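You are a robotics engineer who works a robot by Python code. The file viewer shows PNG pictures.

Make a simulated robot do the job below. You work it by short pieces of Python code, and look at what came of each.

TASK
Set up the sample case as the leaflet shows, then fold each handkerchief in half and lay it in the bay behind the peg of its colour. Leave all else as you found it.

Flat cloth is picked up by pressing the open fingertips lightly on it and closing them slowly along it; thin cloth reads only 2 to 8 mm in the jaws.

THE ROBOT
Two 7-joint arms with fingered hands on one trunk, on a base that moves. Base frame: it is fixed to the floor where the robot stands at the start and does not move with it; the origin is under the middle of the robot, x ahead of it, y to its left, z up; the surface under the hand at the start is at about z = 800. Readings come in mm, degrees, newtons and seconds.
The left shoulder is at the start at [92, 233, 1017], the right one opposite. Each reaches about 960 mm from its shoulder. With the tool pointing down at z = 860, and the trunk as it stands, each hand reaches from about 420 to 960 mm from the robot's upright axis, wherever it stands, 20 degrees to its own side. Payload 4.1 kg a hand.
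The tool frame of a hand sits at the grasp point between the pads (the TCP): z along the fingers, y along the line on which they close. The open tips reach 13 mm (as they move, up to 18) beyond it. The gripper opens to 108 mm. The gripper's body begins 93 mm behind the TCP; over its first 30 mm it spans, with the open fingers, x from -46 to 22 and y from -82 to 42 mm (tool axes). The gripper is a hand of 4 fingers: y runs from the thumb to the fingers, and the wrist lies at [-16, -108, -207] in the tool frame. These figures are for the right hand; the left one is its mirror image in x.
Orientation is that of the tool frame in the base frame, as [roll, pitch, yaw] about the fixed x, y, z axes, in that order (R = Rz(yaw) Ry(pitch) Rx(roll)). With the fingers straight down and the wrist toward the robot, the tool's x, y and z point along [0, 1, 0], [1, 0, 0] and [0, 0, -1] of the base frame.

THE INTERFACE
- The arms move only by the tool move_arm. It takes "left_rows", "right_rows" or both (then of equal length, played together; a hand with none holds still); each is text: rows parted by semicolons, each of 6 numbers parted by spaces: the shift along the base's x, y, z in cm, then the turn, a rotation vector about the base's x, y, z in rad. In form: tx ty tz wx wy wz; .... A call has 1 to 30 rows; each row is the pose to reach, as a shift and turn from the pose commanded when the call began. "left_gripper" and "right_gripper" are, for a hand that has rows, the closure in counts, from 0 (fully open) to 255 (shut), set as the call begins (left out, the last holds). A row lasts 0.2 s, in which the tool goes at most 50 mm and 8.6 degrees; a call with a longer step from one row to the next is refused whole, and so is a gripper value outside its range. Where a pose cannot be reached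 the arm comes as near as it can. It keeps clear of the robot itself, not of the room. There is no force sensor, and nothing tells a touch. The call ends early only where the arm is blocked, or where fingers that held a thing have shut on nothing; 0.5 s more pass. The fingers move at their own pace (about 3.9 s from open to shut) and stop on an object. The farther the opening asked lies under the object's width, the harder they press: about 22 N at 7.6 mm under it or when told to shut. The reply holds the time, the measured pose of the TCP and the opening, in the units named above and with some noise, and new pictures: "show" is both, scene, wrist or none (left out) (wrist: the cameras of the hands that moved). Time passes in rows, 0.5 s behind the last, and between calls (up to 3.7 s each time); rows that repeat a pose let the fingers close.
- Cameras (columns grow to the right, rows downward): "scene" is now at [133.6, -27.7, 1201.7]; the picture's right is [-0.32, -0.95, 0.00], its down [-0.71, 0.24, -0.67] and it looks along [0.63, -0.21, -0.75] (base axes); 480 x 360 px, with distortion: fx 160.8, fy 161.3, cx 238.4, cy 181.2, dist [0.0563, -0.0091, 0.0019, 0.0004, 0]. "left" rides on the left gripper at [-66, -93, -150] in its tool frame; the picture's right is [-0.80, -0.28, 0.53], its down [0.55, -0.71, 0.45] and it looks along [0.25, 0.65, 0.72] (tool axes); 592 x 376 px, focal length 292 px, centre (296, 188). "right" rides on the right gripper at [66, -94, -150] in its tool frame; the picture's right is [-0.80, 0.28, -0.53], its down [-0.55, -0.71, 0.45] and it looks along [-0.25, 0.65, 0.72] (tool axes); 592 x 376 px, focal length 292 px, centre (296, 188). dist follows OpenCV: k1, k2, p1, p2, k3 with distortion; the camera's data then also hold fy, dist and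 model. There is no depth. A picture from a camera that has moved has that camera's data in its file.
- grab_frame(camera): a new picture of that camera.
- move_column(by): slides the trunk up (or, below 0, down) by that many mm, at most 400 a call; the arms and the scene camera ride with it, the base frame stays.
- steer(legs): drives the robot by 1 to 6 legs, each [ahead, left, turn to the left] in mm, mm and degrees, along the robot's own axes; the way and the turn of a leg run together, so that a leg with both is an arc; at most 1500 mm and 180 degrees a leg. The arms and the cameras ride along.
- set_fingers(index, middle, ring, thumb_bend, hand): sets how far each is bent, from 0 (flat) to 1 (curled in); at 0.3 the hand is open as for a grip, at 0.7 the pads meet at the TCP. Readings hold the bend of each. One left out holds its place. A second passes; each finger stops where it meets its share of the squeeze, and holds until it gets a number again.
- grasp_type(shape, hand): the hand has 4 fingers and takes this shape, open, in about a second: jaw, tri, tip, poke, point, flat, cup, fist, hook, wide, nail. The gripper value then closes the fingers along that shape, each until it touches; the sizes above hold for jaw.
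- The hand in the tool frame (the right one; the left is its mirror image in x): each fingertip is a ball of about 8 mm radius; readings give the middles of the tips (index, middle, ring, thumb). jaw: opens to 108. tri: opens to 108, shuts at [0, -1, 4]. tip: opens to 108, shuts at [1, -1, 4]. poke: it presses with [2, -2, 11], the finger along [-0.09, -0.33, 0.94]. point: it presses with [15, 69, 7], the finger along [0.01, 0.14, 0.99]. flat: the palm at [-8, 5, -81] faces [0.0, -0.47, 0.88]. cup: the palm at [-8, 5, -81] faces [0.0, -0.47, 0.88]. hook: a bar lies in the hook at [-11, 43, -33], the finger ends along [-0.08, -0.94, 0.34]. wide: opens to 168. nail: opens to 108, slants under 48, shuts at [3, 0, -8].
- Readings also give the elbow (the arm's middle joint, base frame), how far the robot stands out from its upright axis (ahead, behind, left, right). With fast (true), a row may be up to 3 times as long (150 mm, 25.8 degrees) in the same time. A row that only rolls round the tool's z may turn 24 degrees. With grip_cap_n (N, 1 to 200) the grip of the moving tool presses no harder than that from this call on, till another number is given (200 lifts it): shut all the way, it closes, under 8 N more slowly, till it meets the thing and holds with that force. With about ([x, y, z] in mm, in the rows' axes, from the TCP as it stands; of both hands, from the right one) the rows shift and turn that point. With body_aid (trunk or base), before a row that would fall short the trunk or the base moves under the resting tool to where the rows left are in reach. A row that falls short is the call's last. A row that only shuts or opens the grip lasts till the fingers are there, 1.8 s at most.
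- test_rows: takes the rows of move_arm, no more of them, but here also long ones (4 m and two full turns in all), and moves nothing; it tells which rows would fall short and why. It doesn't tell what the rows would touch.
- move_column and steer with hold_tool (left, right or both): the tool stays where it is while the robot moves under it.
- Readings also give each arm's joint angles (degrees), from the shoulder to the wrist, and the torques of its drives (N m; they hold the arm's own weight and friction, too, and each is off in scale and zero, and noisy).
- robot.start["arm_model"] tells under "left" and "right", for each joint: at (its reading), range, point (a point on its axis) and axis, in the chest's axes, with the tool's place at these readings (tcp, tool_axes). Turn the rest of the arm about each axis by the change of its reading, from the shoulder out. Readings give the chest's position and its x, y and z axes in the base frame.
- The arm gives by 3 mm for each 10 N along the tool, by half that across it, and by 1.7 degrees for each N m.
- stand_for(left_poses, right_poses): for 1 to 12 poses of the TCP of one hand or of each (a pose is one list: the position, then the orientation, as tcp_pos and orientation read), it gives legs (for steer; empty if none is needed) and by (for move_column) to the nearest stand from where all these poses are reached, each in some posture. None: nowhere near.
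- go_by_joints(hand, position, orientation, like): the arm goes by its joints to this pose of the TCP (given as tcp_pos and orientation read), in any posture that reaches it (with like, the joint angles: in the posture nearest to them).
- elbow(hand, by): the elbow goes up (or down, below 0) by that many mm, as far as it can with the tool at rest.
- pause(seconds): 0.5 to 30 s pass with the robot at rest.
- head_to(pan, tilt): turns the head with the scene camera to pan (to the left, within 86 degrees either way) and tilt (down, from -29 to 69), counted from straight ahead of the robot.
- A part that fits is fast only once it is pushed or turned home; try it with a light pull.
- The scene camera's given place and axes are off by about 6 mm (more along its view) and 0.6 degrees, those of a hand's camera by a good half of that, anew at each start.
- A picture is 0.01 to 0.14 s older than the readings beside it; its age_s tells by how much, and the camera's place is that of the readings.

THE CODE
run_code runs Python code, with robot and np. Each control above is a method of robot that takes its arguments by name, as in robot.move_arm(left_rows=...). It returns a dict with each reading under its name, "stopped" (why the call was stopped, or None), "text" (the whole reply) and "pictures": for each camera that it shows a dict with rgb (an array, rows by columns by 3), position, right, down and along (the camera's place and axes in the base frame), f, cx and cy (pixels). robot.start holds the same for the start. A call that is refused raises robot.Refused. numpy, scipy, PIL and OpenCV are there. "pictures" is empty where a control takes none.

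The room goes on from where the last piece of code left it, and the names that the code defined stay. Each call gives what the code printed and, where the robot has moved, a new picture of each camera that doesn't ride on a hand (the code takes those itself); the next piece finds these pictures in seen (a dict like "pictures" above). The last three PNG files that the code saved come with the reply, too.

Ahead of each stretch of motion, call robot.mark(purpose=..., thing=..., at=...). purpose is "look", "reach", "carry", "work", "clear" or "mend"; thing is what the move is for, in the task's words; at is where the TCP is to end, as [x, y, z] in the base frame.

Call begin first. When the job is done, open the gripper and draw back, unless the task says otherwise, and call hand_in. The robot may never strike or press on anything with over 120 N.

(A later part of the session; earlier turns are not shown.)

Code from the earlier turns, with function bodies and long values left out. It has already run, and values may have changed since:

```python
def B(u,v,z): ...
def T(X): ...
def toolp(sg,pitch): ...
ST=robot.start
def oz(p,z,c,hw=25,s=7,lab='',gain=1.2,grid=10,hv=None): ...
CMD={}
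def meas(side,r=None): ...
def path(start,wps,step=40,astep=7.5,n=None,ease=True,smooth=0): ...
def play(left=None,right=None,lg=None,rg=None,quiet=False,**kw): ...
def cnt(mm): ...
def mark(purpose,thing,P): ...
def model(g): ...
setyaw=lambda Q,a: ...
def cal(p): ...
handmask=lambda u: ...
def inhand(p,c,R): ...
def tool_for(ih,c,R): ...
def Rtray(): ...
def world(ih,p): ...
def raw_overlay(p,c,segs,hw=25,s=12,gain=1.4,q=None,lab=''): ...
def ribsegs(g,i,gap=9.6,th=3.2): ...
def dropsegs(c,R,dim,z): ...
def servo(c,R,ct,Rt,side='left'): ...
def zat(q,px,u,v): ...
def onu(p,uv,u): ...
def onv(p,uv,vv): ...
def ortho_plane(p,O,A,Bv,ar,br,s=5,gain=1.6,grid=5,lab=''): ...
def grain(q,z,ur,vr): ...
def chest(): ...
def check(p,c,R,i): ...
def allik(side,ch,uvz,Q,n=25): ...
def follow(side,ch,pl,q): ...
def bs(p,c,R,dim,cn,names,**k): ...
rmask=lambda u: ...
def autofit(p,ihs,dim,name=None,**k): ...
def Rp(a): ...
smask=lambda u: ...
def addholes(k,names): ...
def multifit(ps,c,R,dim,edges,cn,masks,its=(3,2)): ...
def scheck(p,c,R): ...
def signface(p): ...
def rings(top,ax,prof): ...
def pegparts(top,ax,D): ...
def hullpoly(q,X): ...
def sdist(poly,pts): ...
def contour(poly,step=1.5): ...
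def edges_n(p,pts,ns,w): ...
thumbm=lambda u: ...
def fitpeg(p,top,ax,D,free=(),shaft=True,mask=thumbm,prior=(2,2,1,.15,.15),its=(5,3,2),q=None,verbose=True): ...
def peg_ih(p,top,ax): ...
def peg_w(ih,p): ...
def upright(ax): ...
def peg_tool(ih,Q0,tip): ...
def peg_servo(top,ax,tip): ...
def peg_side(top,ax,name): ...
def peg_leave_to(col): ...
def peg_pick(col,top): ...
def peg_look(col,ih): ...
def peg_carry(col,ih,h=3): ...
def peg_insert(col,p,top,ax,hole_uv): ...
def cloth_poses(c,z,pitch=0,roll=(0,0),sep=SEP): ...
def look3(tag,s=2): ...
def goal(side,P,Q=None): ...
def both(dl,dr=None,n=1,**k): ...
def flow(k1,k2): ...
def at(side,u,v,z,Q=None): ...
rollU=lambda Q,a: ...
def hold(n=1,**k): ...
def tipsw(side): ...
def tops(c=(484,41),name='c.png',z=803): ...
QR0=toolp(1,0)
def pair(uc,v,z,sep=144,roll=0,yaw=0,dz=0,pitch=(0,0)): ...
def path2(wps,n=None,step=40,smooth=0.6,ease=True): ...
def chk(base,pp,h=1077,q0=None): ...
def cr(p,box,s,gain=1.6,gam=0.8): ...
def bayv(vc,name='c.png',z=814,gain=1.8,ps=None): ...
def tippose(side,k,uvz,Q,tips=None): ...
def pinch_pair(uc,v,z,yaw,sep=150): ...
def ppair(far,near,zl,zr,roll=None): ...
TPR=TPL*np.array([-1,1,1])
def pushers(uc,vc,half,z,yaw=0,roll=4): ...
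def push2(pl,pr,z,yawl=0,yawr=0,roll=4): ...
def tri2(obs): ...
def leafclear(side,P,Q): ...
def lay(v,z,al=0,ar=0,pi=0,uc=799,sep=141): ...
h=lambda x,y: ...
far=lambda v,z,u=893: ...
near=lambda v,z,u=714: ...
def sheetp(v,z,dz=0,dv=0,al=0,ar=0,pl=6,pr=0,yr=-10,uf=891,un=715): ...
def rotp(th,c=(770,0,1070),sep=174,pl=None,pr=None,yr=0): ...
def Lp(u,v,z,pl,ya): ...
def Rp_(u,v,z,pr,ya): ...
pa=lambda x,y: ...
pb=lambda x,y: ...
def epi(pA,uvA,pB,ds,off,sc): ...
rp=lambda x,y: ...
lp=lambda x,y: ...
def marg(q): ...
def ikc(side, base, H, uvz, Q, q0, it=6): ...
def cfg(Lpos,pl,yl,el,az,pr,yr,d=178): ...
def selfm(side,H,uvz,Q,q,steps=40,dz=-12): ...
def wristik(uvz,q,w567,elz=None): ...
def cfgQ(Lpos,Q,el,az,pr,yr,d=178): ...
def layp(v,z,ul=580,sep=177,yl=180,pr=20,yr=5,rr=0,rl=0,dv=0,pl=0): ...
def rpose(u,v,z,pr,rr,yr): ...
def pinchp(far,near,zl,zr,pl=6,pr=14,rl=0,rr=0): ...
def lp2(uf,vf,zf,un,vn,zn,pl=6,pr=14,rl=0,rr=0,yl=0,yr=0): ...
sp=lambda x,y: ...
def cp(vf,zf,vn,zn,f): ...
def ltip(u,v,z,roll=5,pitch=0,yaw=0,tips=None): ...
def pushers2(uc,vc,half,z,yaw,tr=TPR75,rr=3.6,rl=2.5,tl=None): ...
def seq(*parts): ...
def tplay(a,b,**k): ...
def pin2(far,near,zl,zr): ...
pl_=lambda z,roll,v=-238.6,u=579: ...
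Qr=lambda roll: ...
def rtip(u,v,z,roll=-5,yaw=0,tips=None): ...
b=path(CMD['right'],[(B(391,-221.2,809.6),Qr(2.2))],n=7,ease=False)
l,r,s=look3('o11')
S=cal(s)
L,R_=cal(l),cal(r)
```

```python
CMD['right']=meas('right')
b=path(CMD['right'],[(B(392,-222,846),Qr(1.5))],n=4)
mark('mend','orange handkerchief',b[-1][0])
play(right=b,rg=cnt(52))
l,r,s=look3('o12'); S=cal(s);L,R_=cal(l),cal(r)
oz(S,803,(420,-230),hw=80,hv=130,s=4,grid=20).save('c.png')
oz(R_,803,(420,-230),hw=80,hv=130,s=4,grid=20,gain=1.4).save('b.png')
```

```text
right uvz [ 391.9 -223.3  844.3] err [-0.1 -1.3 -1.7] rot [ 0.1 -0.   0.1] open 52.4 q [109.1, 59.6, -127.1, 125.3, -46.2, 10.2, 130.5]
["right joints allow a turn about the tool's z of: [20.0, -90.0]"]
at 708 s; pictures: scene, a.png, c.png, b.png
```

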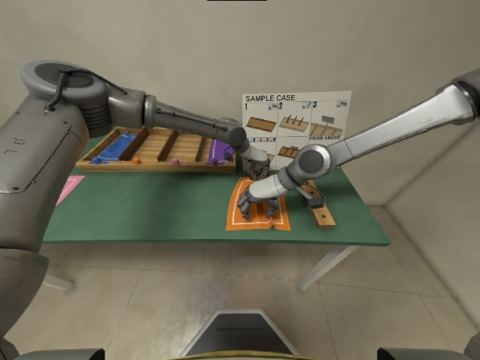

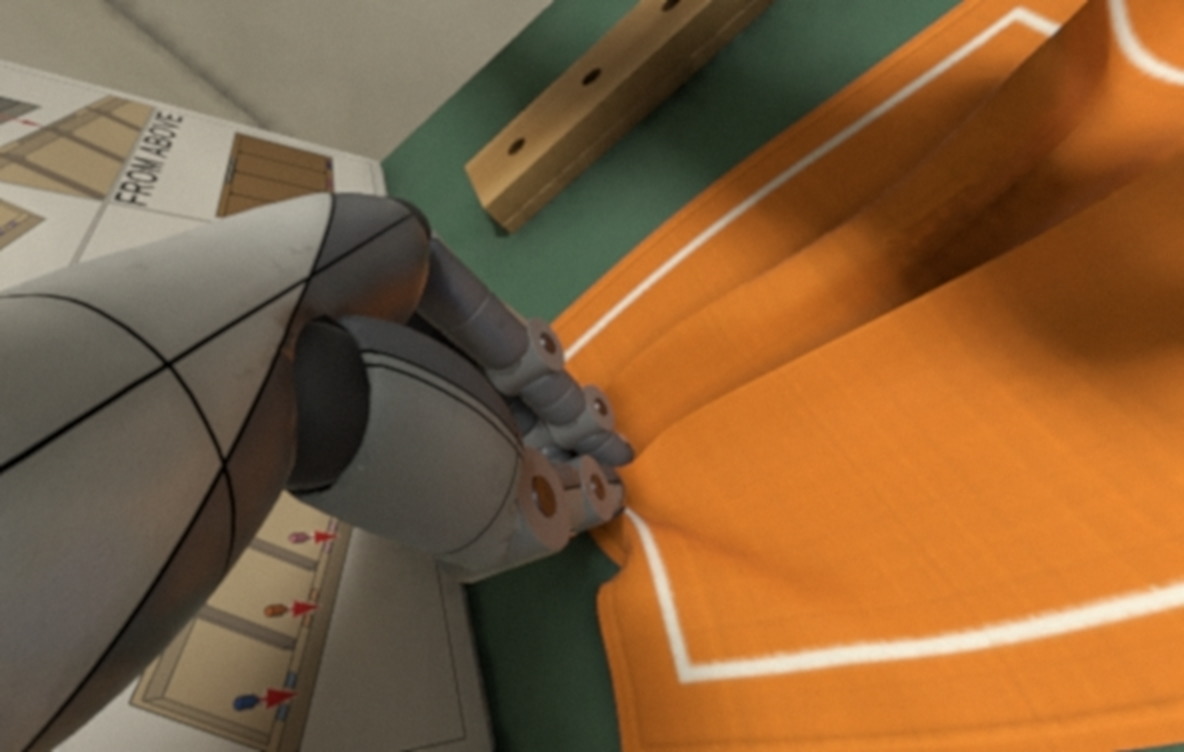

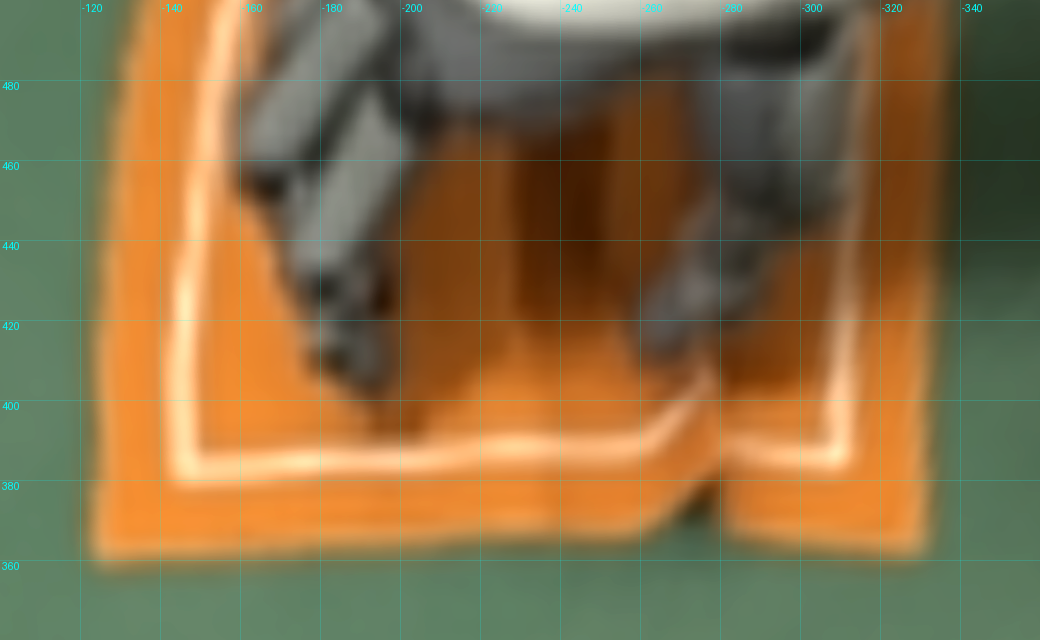

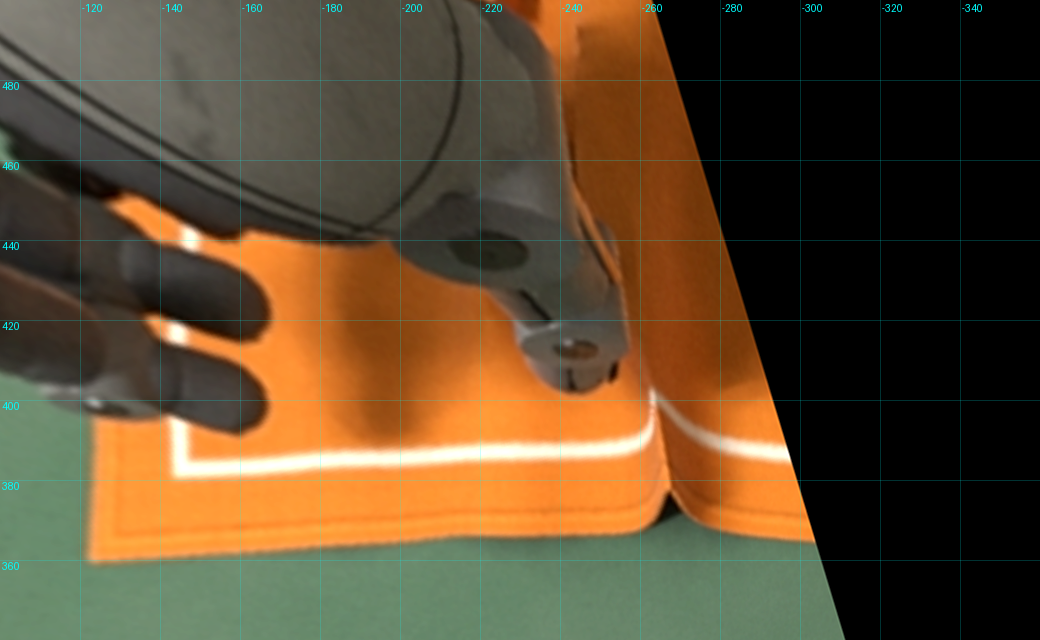

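```python
CMD['right']=meas('right')
def rthumb(u,v,z,roll=6,tips=None): return tippose('right',3,(u,v,z),setyaw(rollU(QR0,roll),0),TPR if tips is None else tips)
TPR87=np.array([[9.0,51.2,4.1],[-9.8,52.2,3.8],[-27.7,52.3,0.1],[-5.9,-52.2,2.4]])
mark('mend','orange handkerchief',rthumb(392,-339,807)[0])
b=path(CMD['right'],[rthumb(392,-299,842,tips=TPR87),rthumb(392,-299,820,tips=TPR87)],n=8,smooth=0.3)
b+=path(b[-1],[rthumb(392,-299,806.8,tips=TPR87)],n=2,ease=False)
b+=path(b[-1],[rthumb(392,-339,806.8,tips=TPR87)],step=9)
b+=path(b[-1],[rthumb(392,-339,826,tips=TPR87),(B(392,-247.5,838),Qr(1.0))],step=14,smooth=0.4)
print(len(b)); play(right=b,rg=cnt(87)); print(ST['right_fingertips'])
l,r,s=look3('o13'); S=cal(s);L,R_=cal(l),cal(r)
oz(S,803,(420,-240),hw=80,hv=140,s=4,grid=20).save('c.png')
oz(R_,803,(420,-240),hw=80,hv=140,s=4,grid=20,gain=1.4).save('b.png')
```

```text
22
right uvz [ 392.1 -247.5  838.1] err [ 0.1 -0.   0.1] rot [-0.  -0.2  0. ] open 87.7 q [107.5, 63.2, -127.3, 125.6, -48.3, 12.1, 129.1]
["right joints allow a turn about the tool's z of: [20.0, -100.0]"]
[[8.8, 50.7, 4.0], [-9.8, 51.3, 3.8], [-26.8, 51.6, -0.1], [-6.1, -51.1, 2.9]]
at 713 s; pictures: scene, a.png, c.png, b.png
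```

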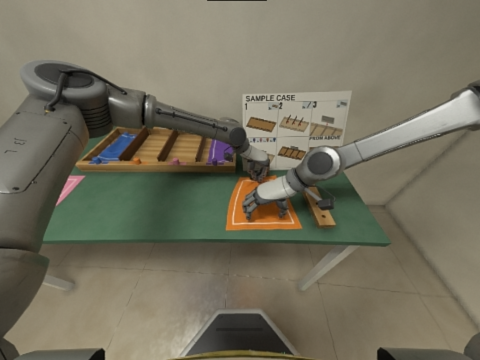

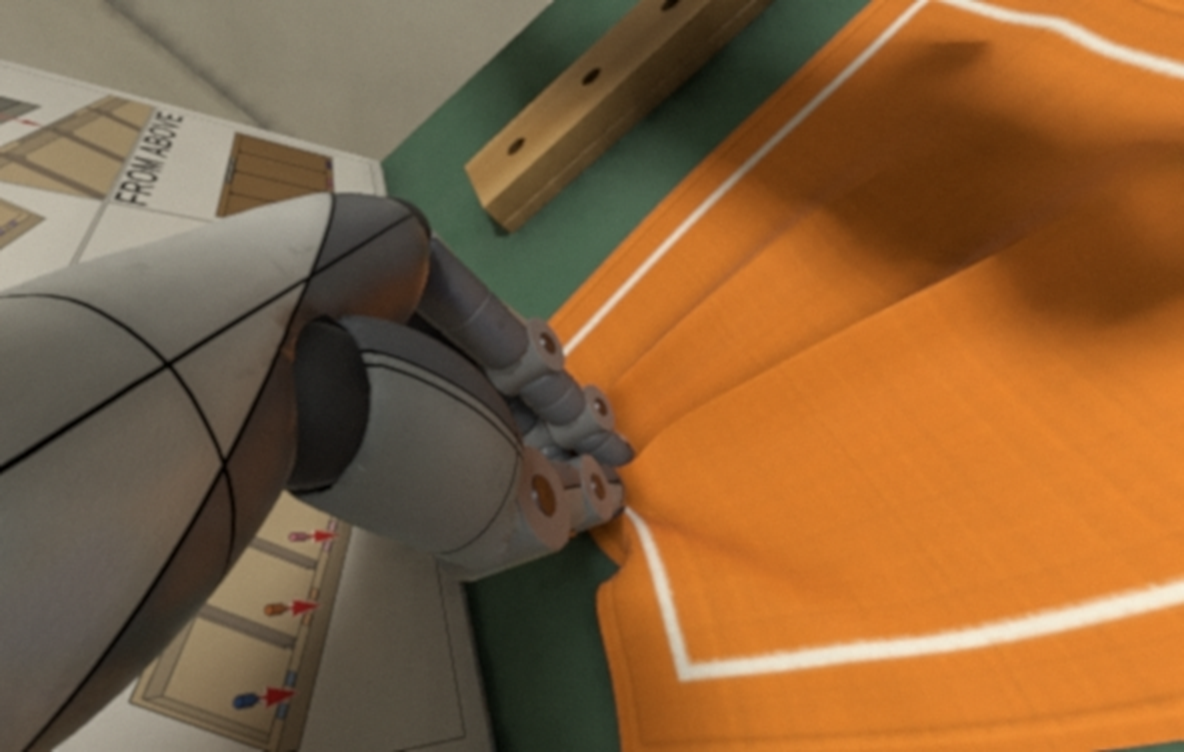

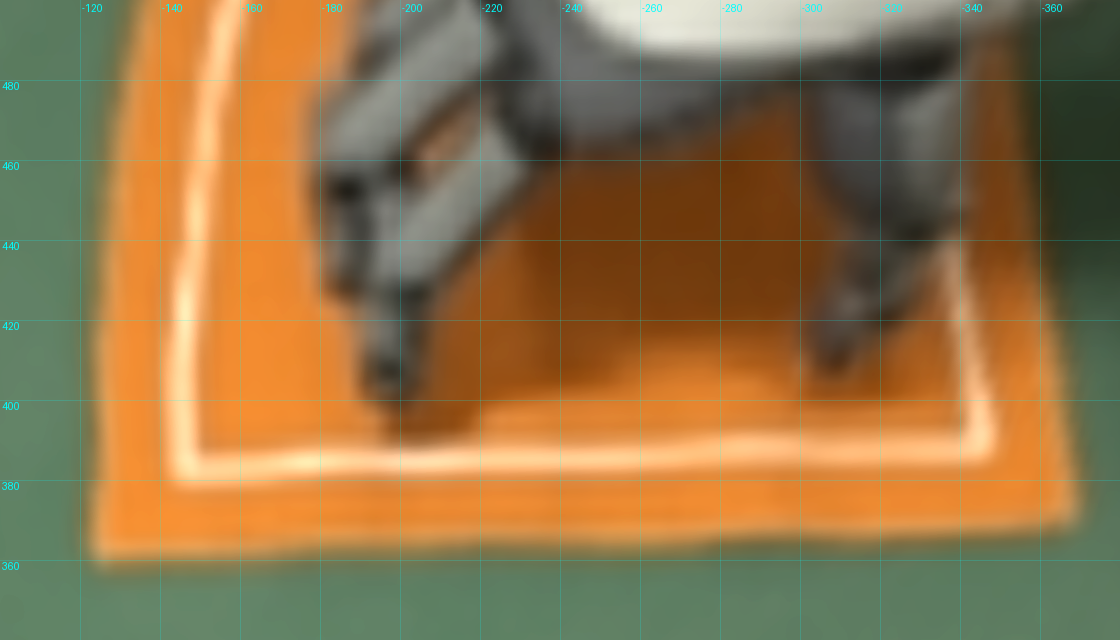

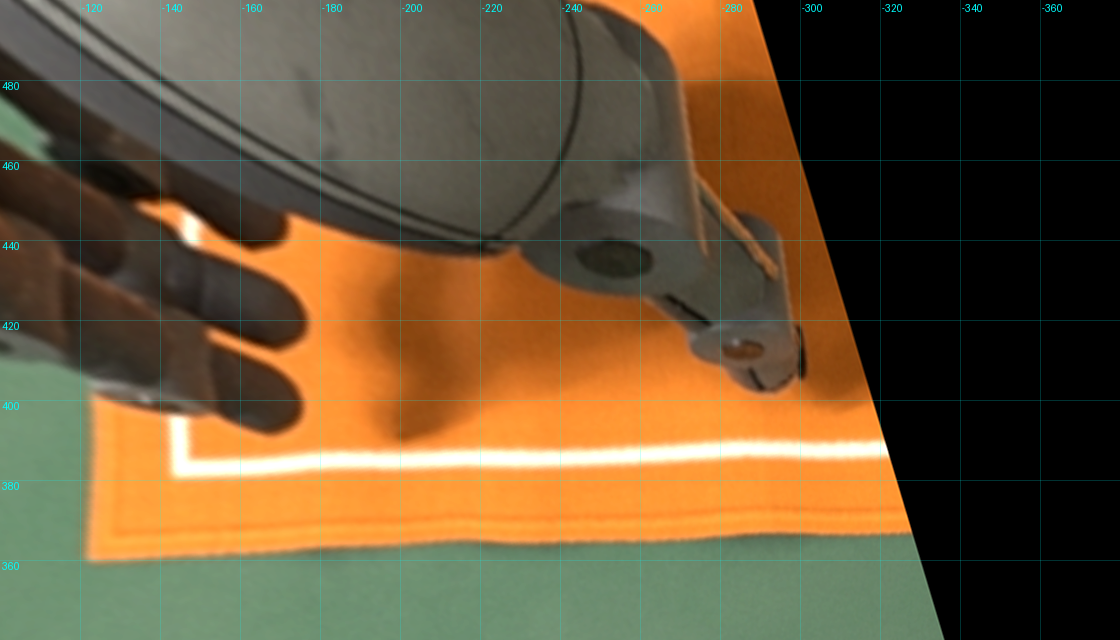

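```python
Qr=lambda roll:setyaw(rollU(toolp(1,-0.5),roll),0.5)
mark('reach','orange handkerchief',B(391,-246.5,810))
b=path(CMD['right'],[(B(391,-246.8,819),Qr(0.9)),(B(391,-246.8,810),Qr(0.9))],step=9,smooth=0)
play(right=b,quiet=True); print(tipsw('right'))
b=path(CMD['right'],[(B(391,-246.8,810.2),Qr(1.4))],n=9,ease=False)
r_=play(right=b,rg=cnt(42)); print(tipsw('right'))
if r_['stopped']: CMD['right']=meas('right')
l,r,s=look3('o14'); S=cal(s);L,R_=cal(l),cal(r)
oz(S,803,(420,-240),hw=80,hv=140,s=4,grid=20).save('c.png')
```

```text
["right joints allow a turn about the tool's z of: [20.0, -100.0]"]
[[ 381.9 -195.9  809.4]
 [ 400.5 -195.2  809.6]
 [ 417.6 -194.9  813.4]
 [ 397.2 -297.6  808.9]]
right uvz [ 391.2 -245.   813.3] err [0.2 1.8 3.1] rot [ 0.2 -0.3 -0.3] open 16.1 q [101.8, 62.0, -124.7, 123.6, -48.4, 12.7, 124.7]
["right joints allow a turn about the tool's z of: [20.0, -110.0]"]
[[ 382.7 -237.   808.5]
 [ 401.1 -229.4  809.3]
 [ 418.6 -239.   812.6]
 [ 392.4 -263.8  810.1]]
at 718 s; pictures: scene, a.png, b.png, c.png
```

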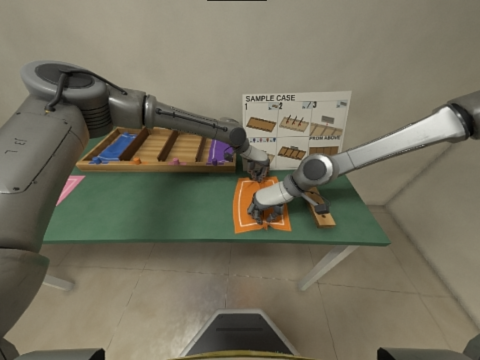

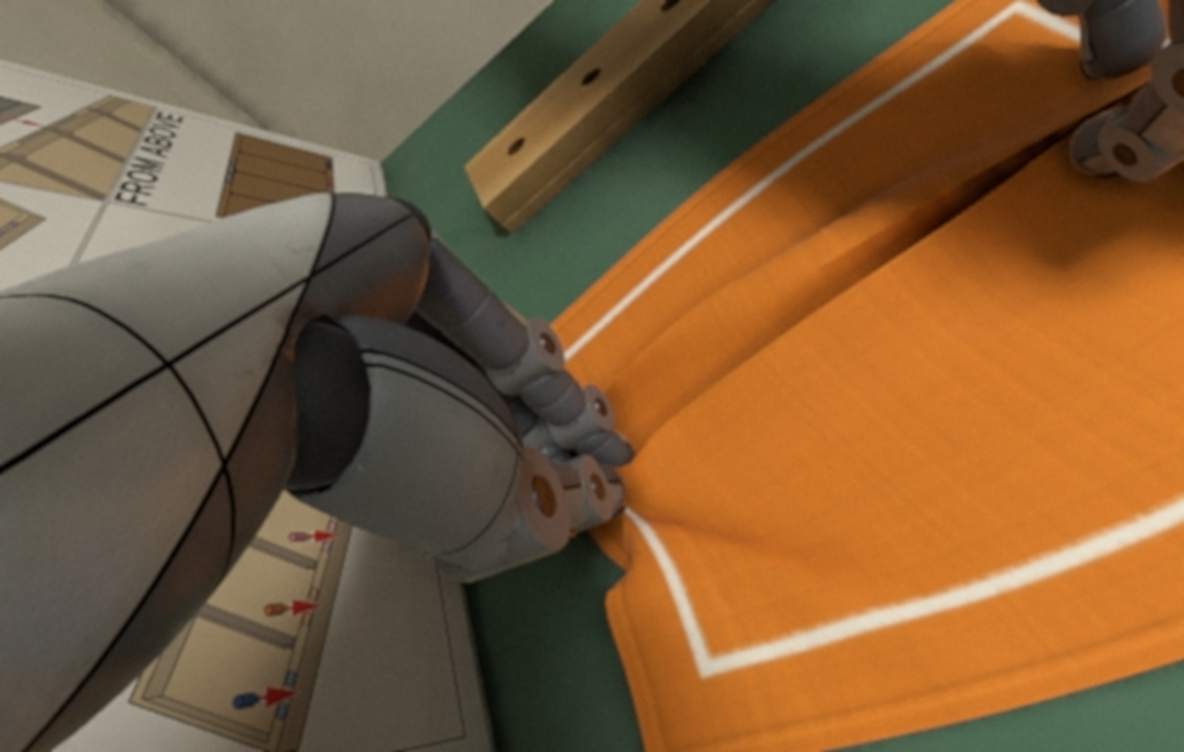

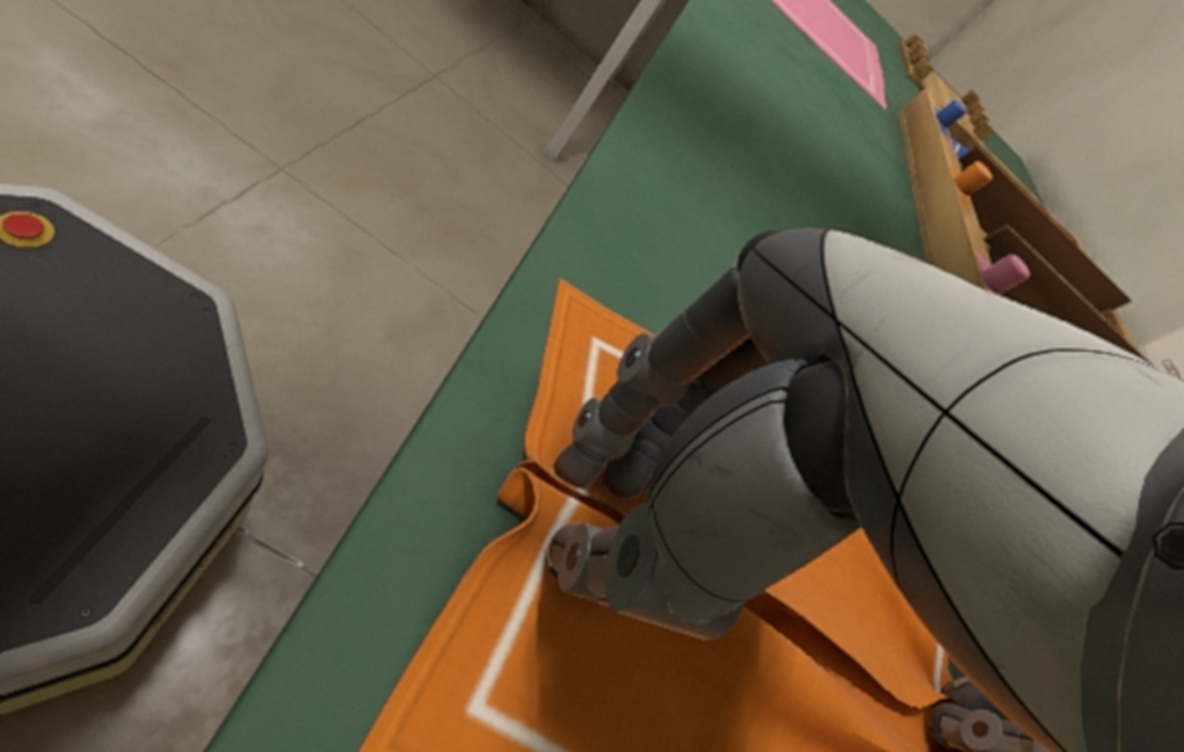

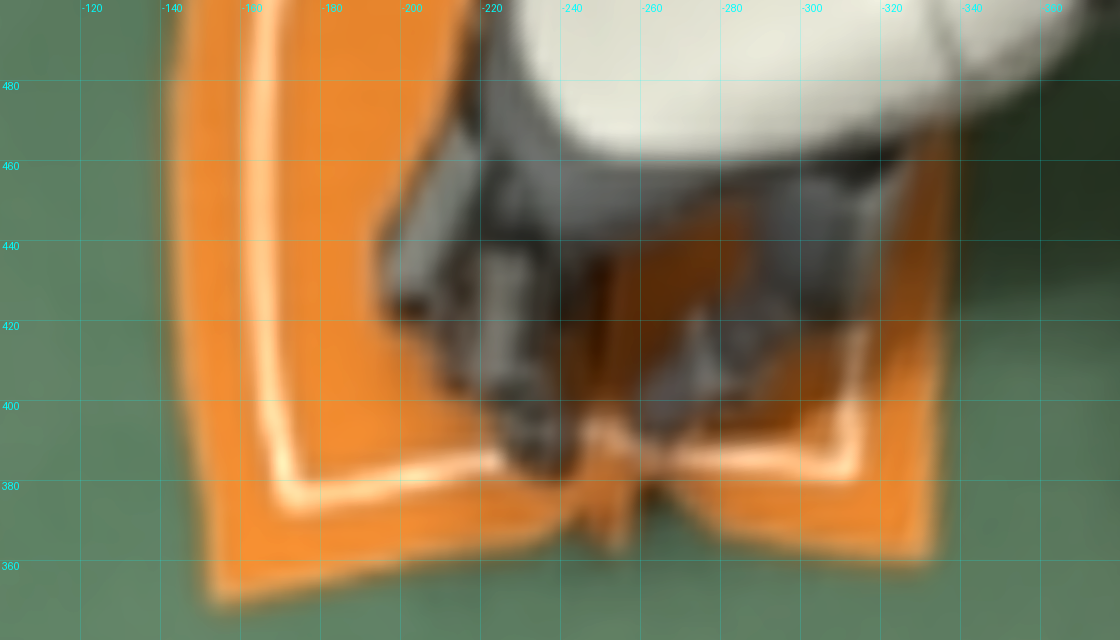

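```python
cr(r,(230,195,340,295),9,gain=1.9).save('b.png')
cr(l,(480,0,592,110),8,gain=1.9).save('a.png')
cr(s,(245,205,285,240),22,gain=1.3).save('c.png')
```

```text
at 718 s; pictures: b.png, a.png, c.png
```

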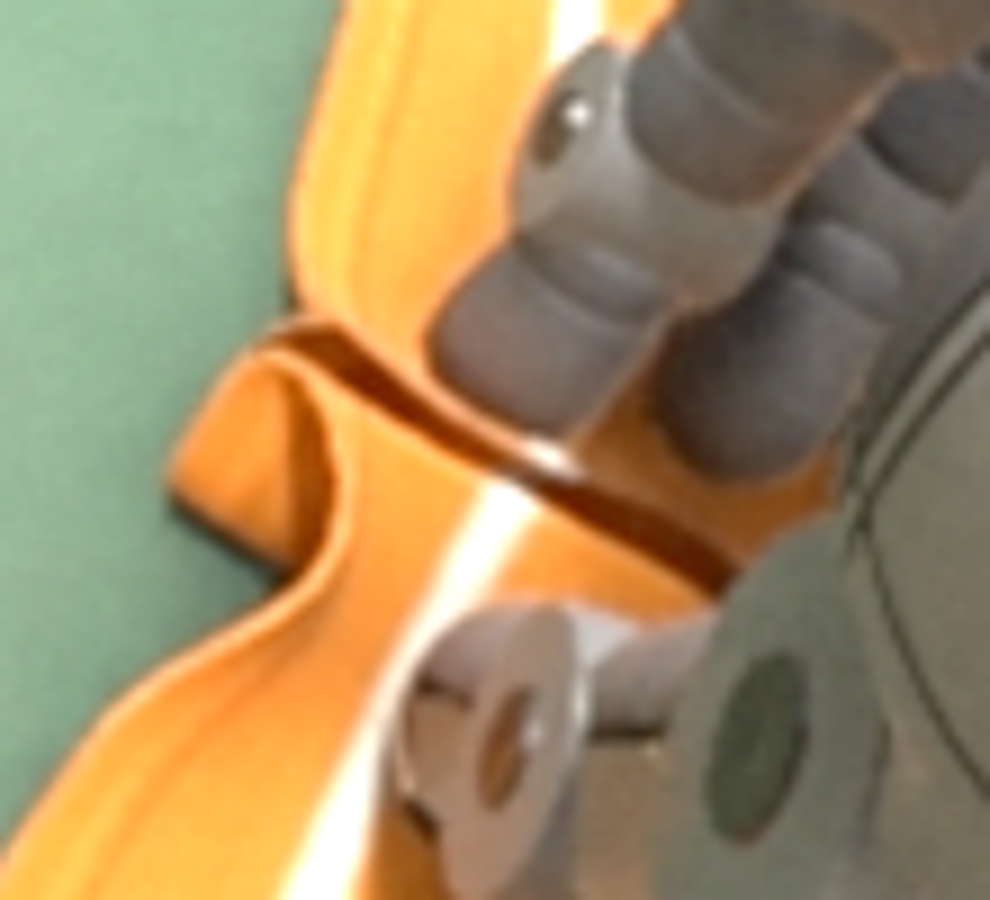

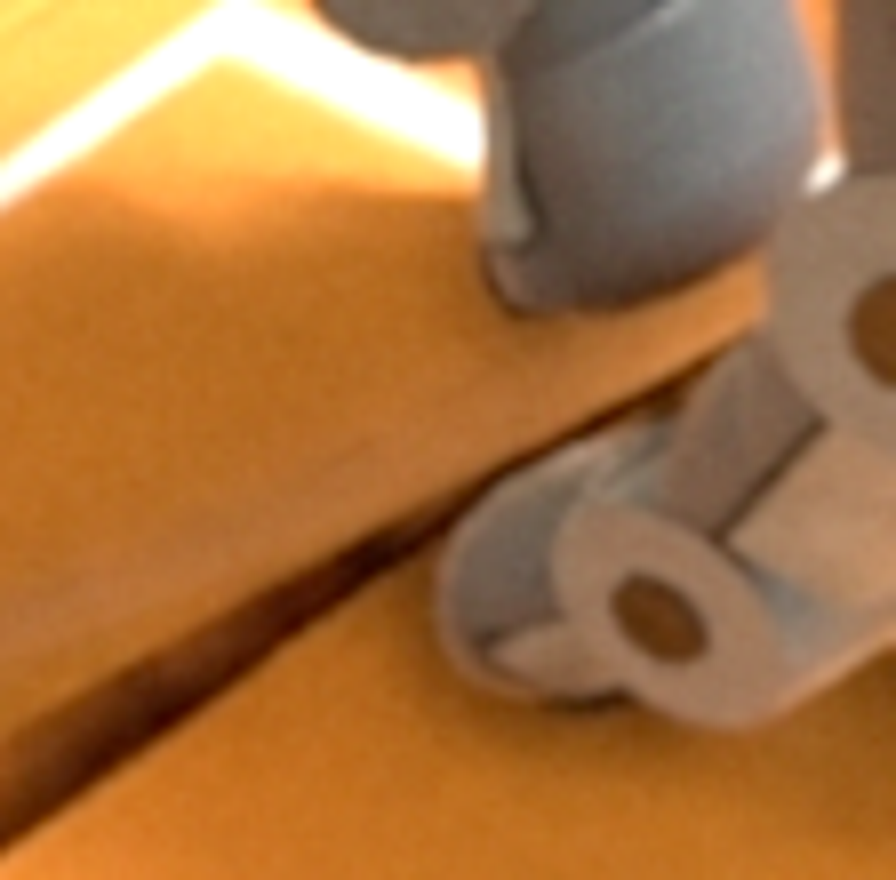

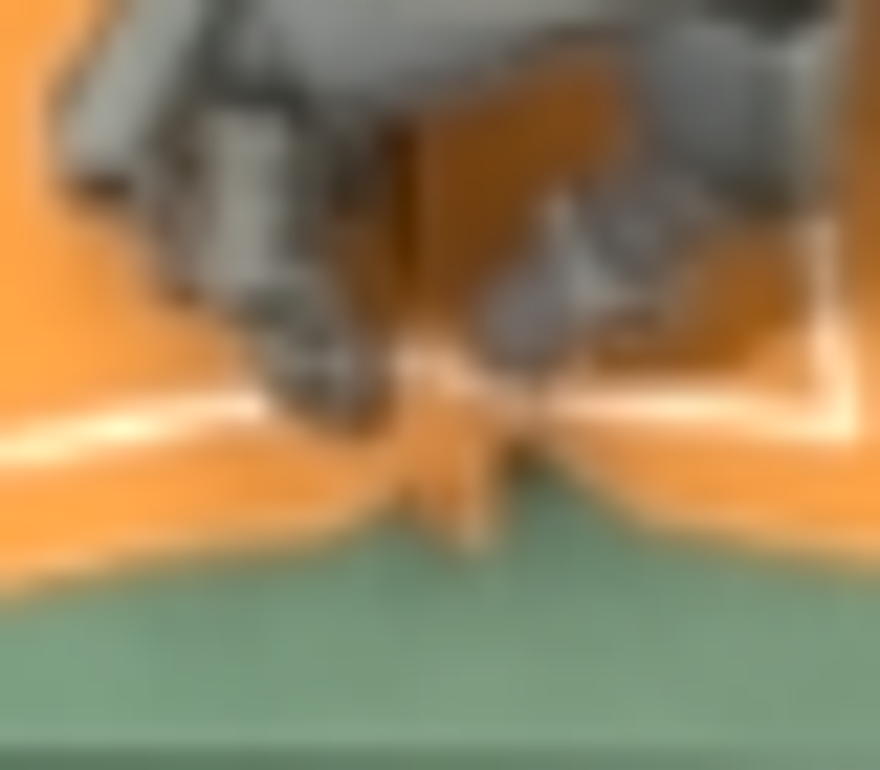

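```python
mark('mend','orange handkerchief',rthumb(392,-322,807)[0])
b=path(CMD['right'],[(B(391,-246.5,832),Qr(1.4))],n=3,ease=False); play(right=b,quiet=True)
TPR70=np.array([[9.1,42,4.2],[-10,43.5,3.7],[-28,43,0.1],[-4.8,-43,2.7]])
b=path(CMD['right'],[rthumb(392,-293,832,tips=TPR70,roll=5),rthumb(392,-293,818,tips=TPR70,roll=5)],n=10,smooth=0.3)
b+=path(b[-1],[rthumb(392,-293,806.8,tips=TPR70,roll=5)],n=2,ease=False)
b+=path(b[-1],[rthumb(392,-320,806.8,tips=TPR70,roll=5)],step=7)
print(len(b)); r_=play(right=b,rg=cnt(72)); print(tipsw('right'))
l,r,s=look3('o15'); S=cal(s);L,R_=cal(l),cal(r)
oz(S,803,(480,-240),hw=160,hv=170,s=3,grid=20).save('c.png')
```

```text
["right joints allow a turn about the tool's z of: [20.0, -100.0]"]
18
right uvz [ 387.9 -275.6  816.2] err [0.7 1.8 3. ] rot [-0.3 -0.1 -0.3] open 75.3 q [95.4, 70.3, -120.4, 125.2, -47.2, 15.8, 117.1]
["right joints allow a turn about the tool's z of: [20.0, -270.0]"]
[[ 379.5 -231.4  815.5]
 [ 398.9 -231.9  815.9]
 [ 415.3 -231.7  819.2]
 [ 392.8 -320.4  810.2]]
at 723 s; pictures: scene, a.png, b.png, c.png
```

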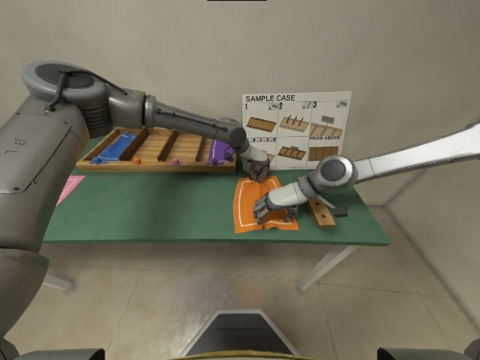

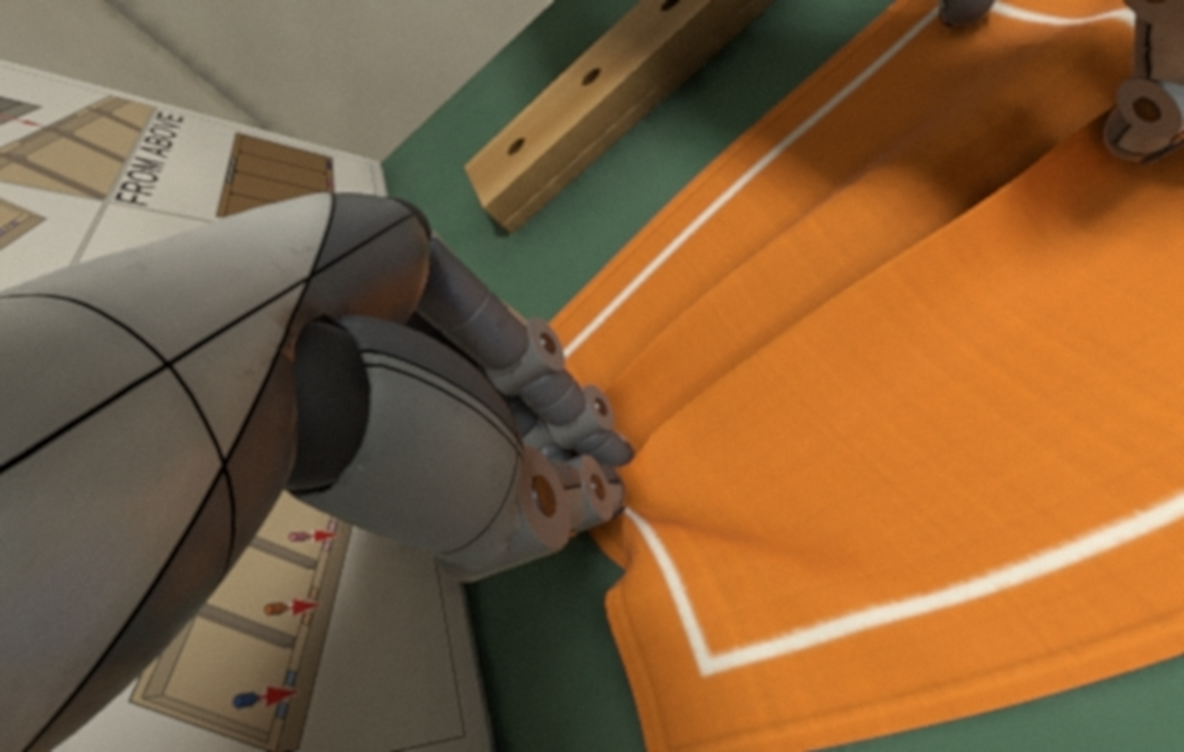

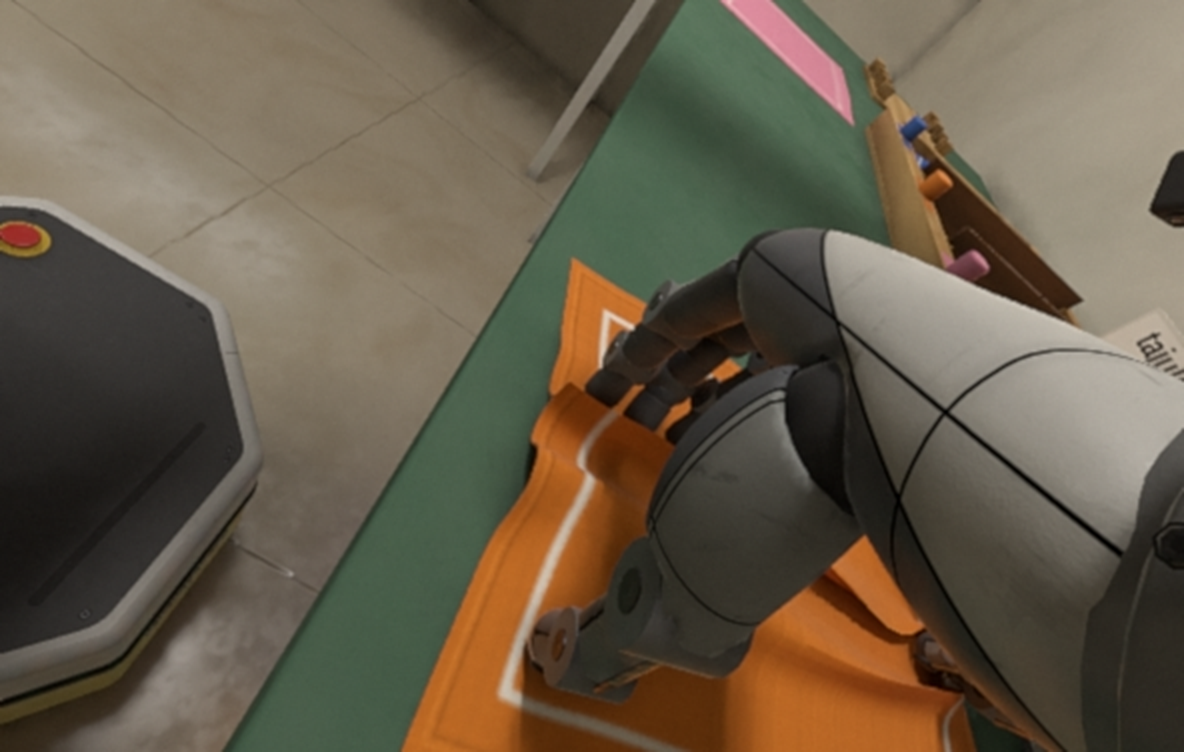

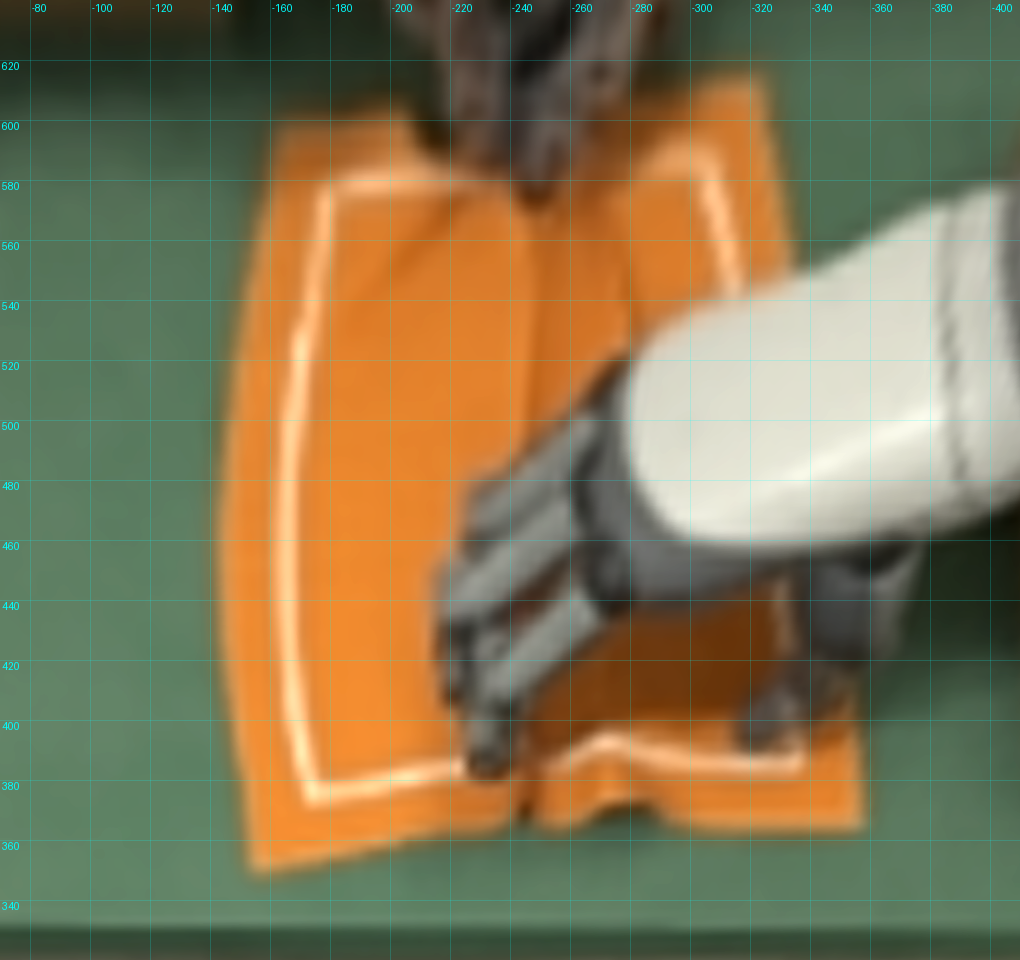

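```python
mark('reach','orange handkerchief',B(391,-245.5,812))
b=path(CMD['right'],[(B(388,-274,834),Qr(4))],n=3,ease=False); play(right=b,quiet=True)
b=path(CMD['right'],[(B(391,-246,838),Qr(1))],n=10); play(right=b,rg=cnt(18),quiet=True)
l,r,s=look3('o16'); S=cal(s);L,R_=cal(l),cal(r)
print(tipsw('right'))
oz(S,803,(420,-240),hw=80,hv=140,s=4,grid=20).save('c.png'); cr(r,(200,170,340,330),6,gain=1.9).save('b.png')
```

```text
STOPPED stopped in row 3 (right hand): the held thing left the tool; the commanded pose is now the measured one
["right joints allow a turn about the tool's z of: [20.0, -360.0]", 'stopped in row 3 (right hand): the held thing left the tool; the commanded pose is now the measured one']
["right joints allow a turn about the tool's z of: [20.0, -100.0]"]
[[ 382.  -229.   830.2]
 [ 401.  -230.   831.1]
 [ 417.7 -229.6  834.1]
 [ 391.2 -264.9  831.4]]
at 727 s; pictures: scene, a.png, c.png, b.png
```

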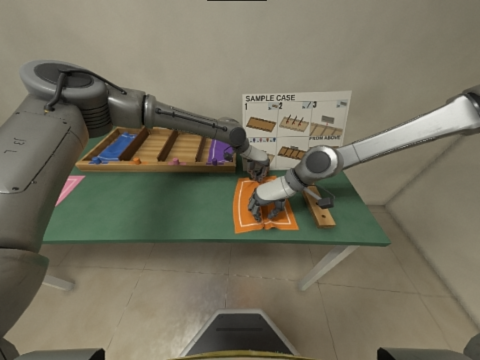

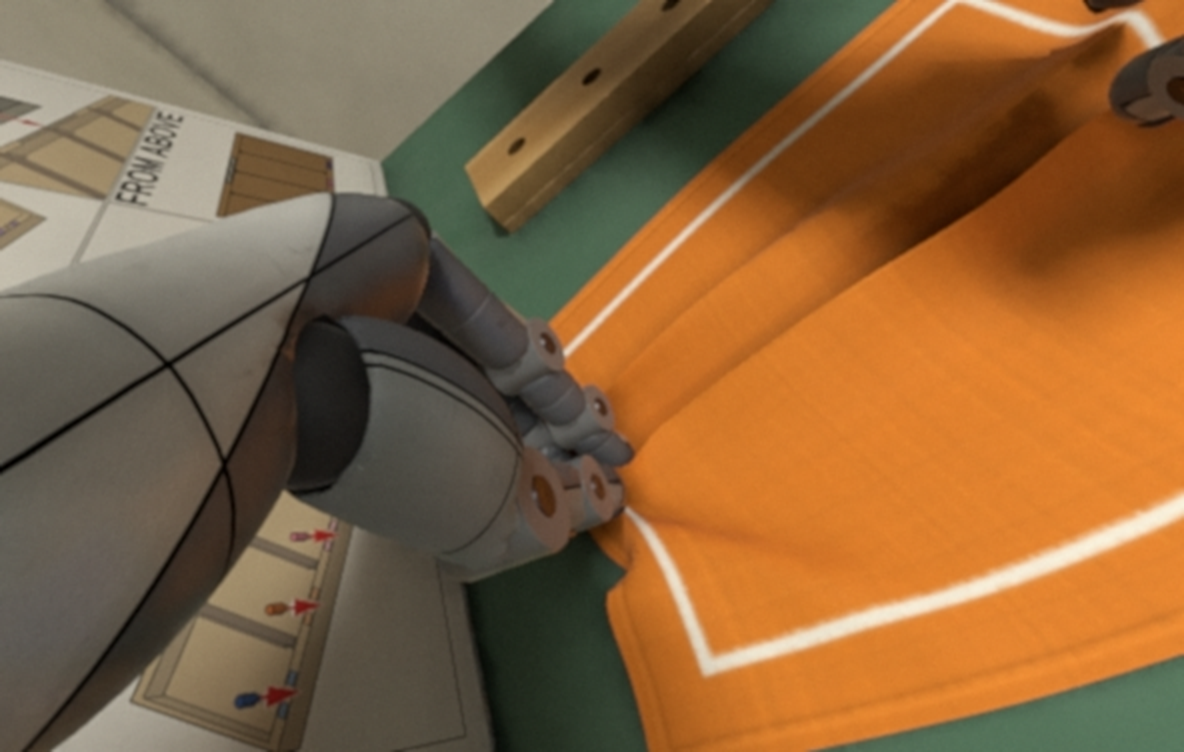

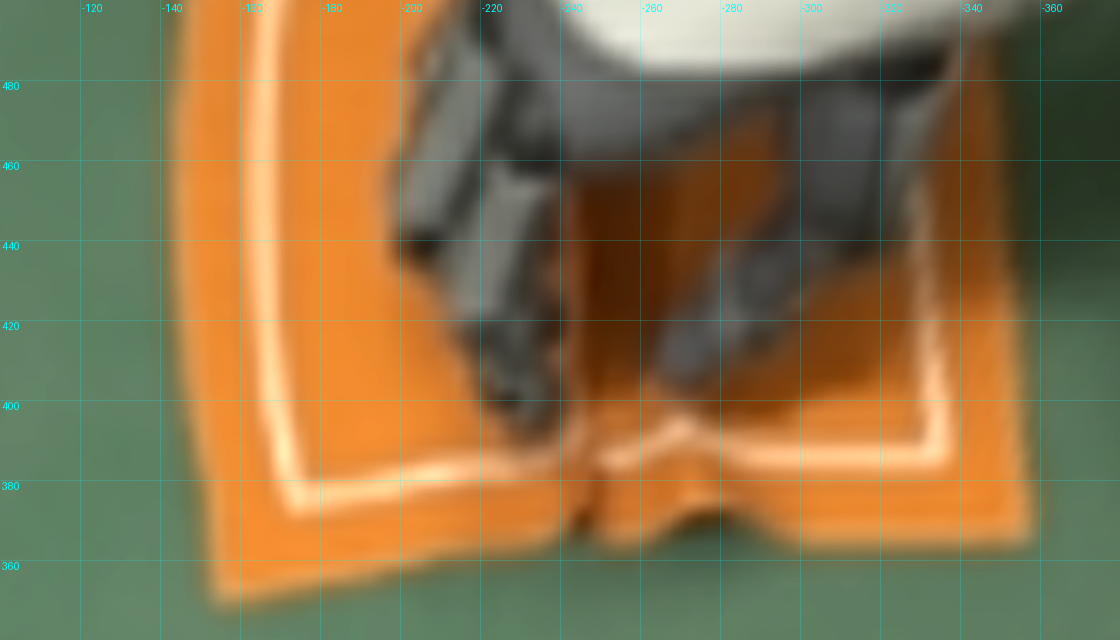

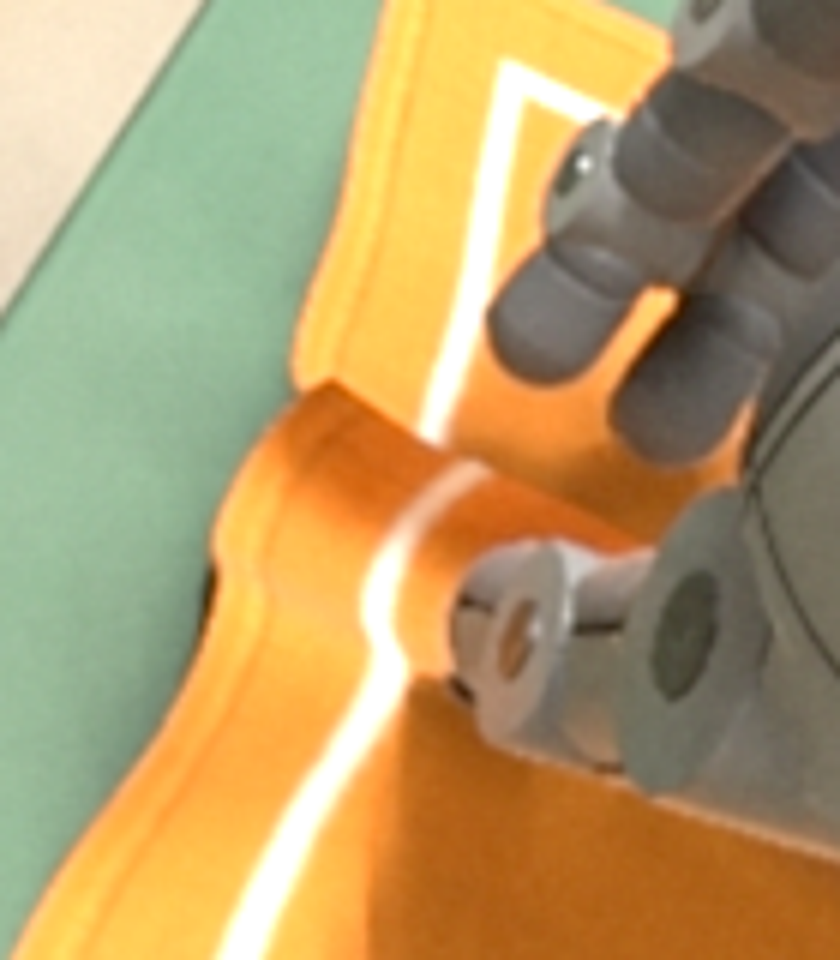

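```python
import inspect
print(CMD)
print(meas('right'))
```

```text
{'left': (array([ 456. , -430.5,  813. ]), array([[ 0.9, -0.4, -0. ],
       [-0.4, -0.9, -0. ],
       [-0. ,  0. , -1. ]])), 'right': (array([ 276.9, -369.8,  838. ]), array([[-0.9,  0.4, -0. ],
       [ 0.4,  0.9,  0. ],
       [ 0. ,  0. , -1. ]]))}
(array([ 276.7, -370.3,  834.7]), array([[-0.9,  0.4, -0. ],
       [ 0.4,  0.9,  0. ],
       [ 0. ,  0. , -1. ]]))
at 727 s; pictures: none, as the robot has not moved
```

```python
CMD['right']=meas('right')
l,r,s=look3('o50'); L,R_,S=cal(l),cal(r),cal(s)
oz(S,805,(480,-250),hw=190,hv=190,s=3).save('c.png')
print(T(meas('right')[0]),T(meas('left')[0]), ST['right_opening'] if 'right_opening' in ST else [k for k in ST])
print(tipsw('right'))
```

```text
[ 391.  -246.5  834.7] [ 580.2 -238.3  815.7] 18.9
[[ 382.  -229.   830.2]
 [ 401.  -230.   831.1]
 [ 417.7 -229.6  834.1]
 [ 391.2 -264.9  831.4]]
at 727 s; pictures: a.png, b.png, c.png
```

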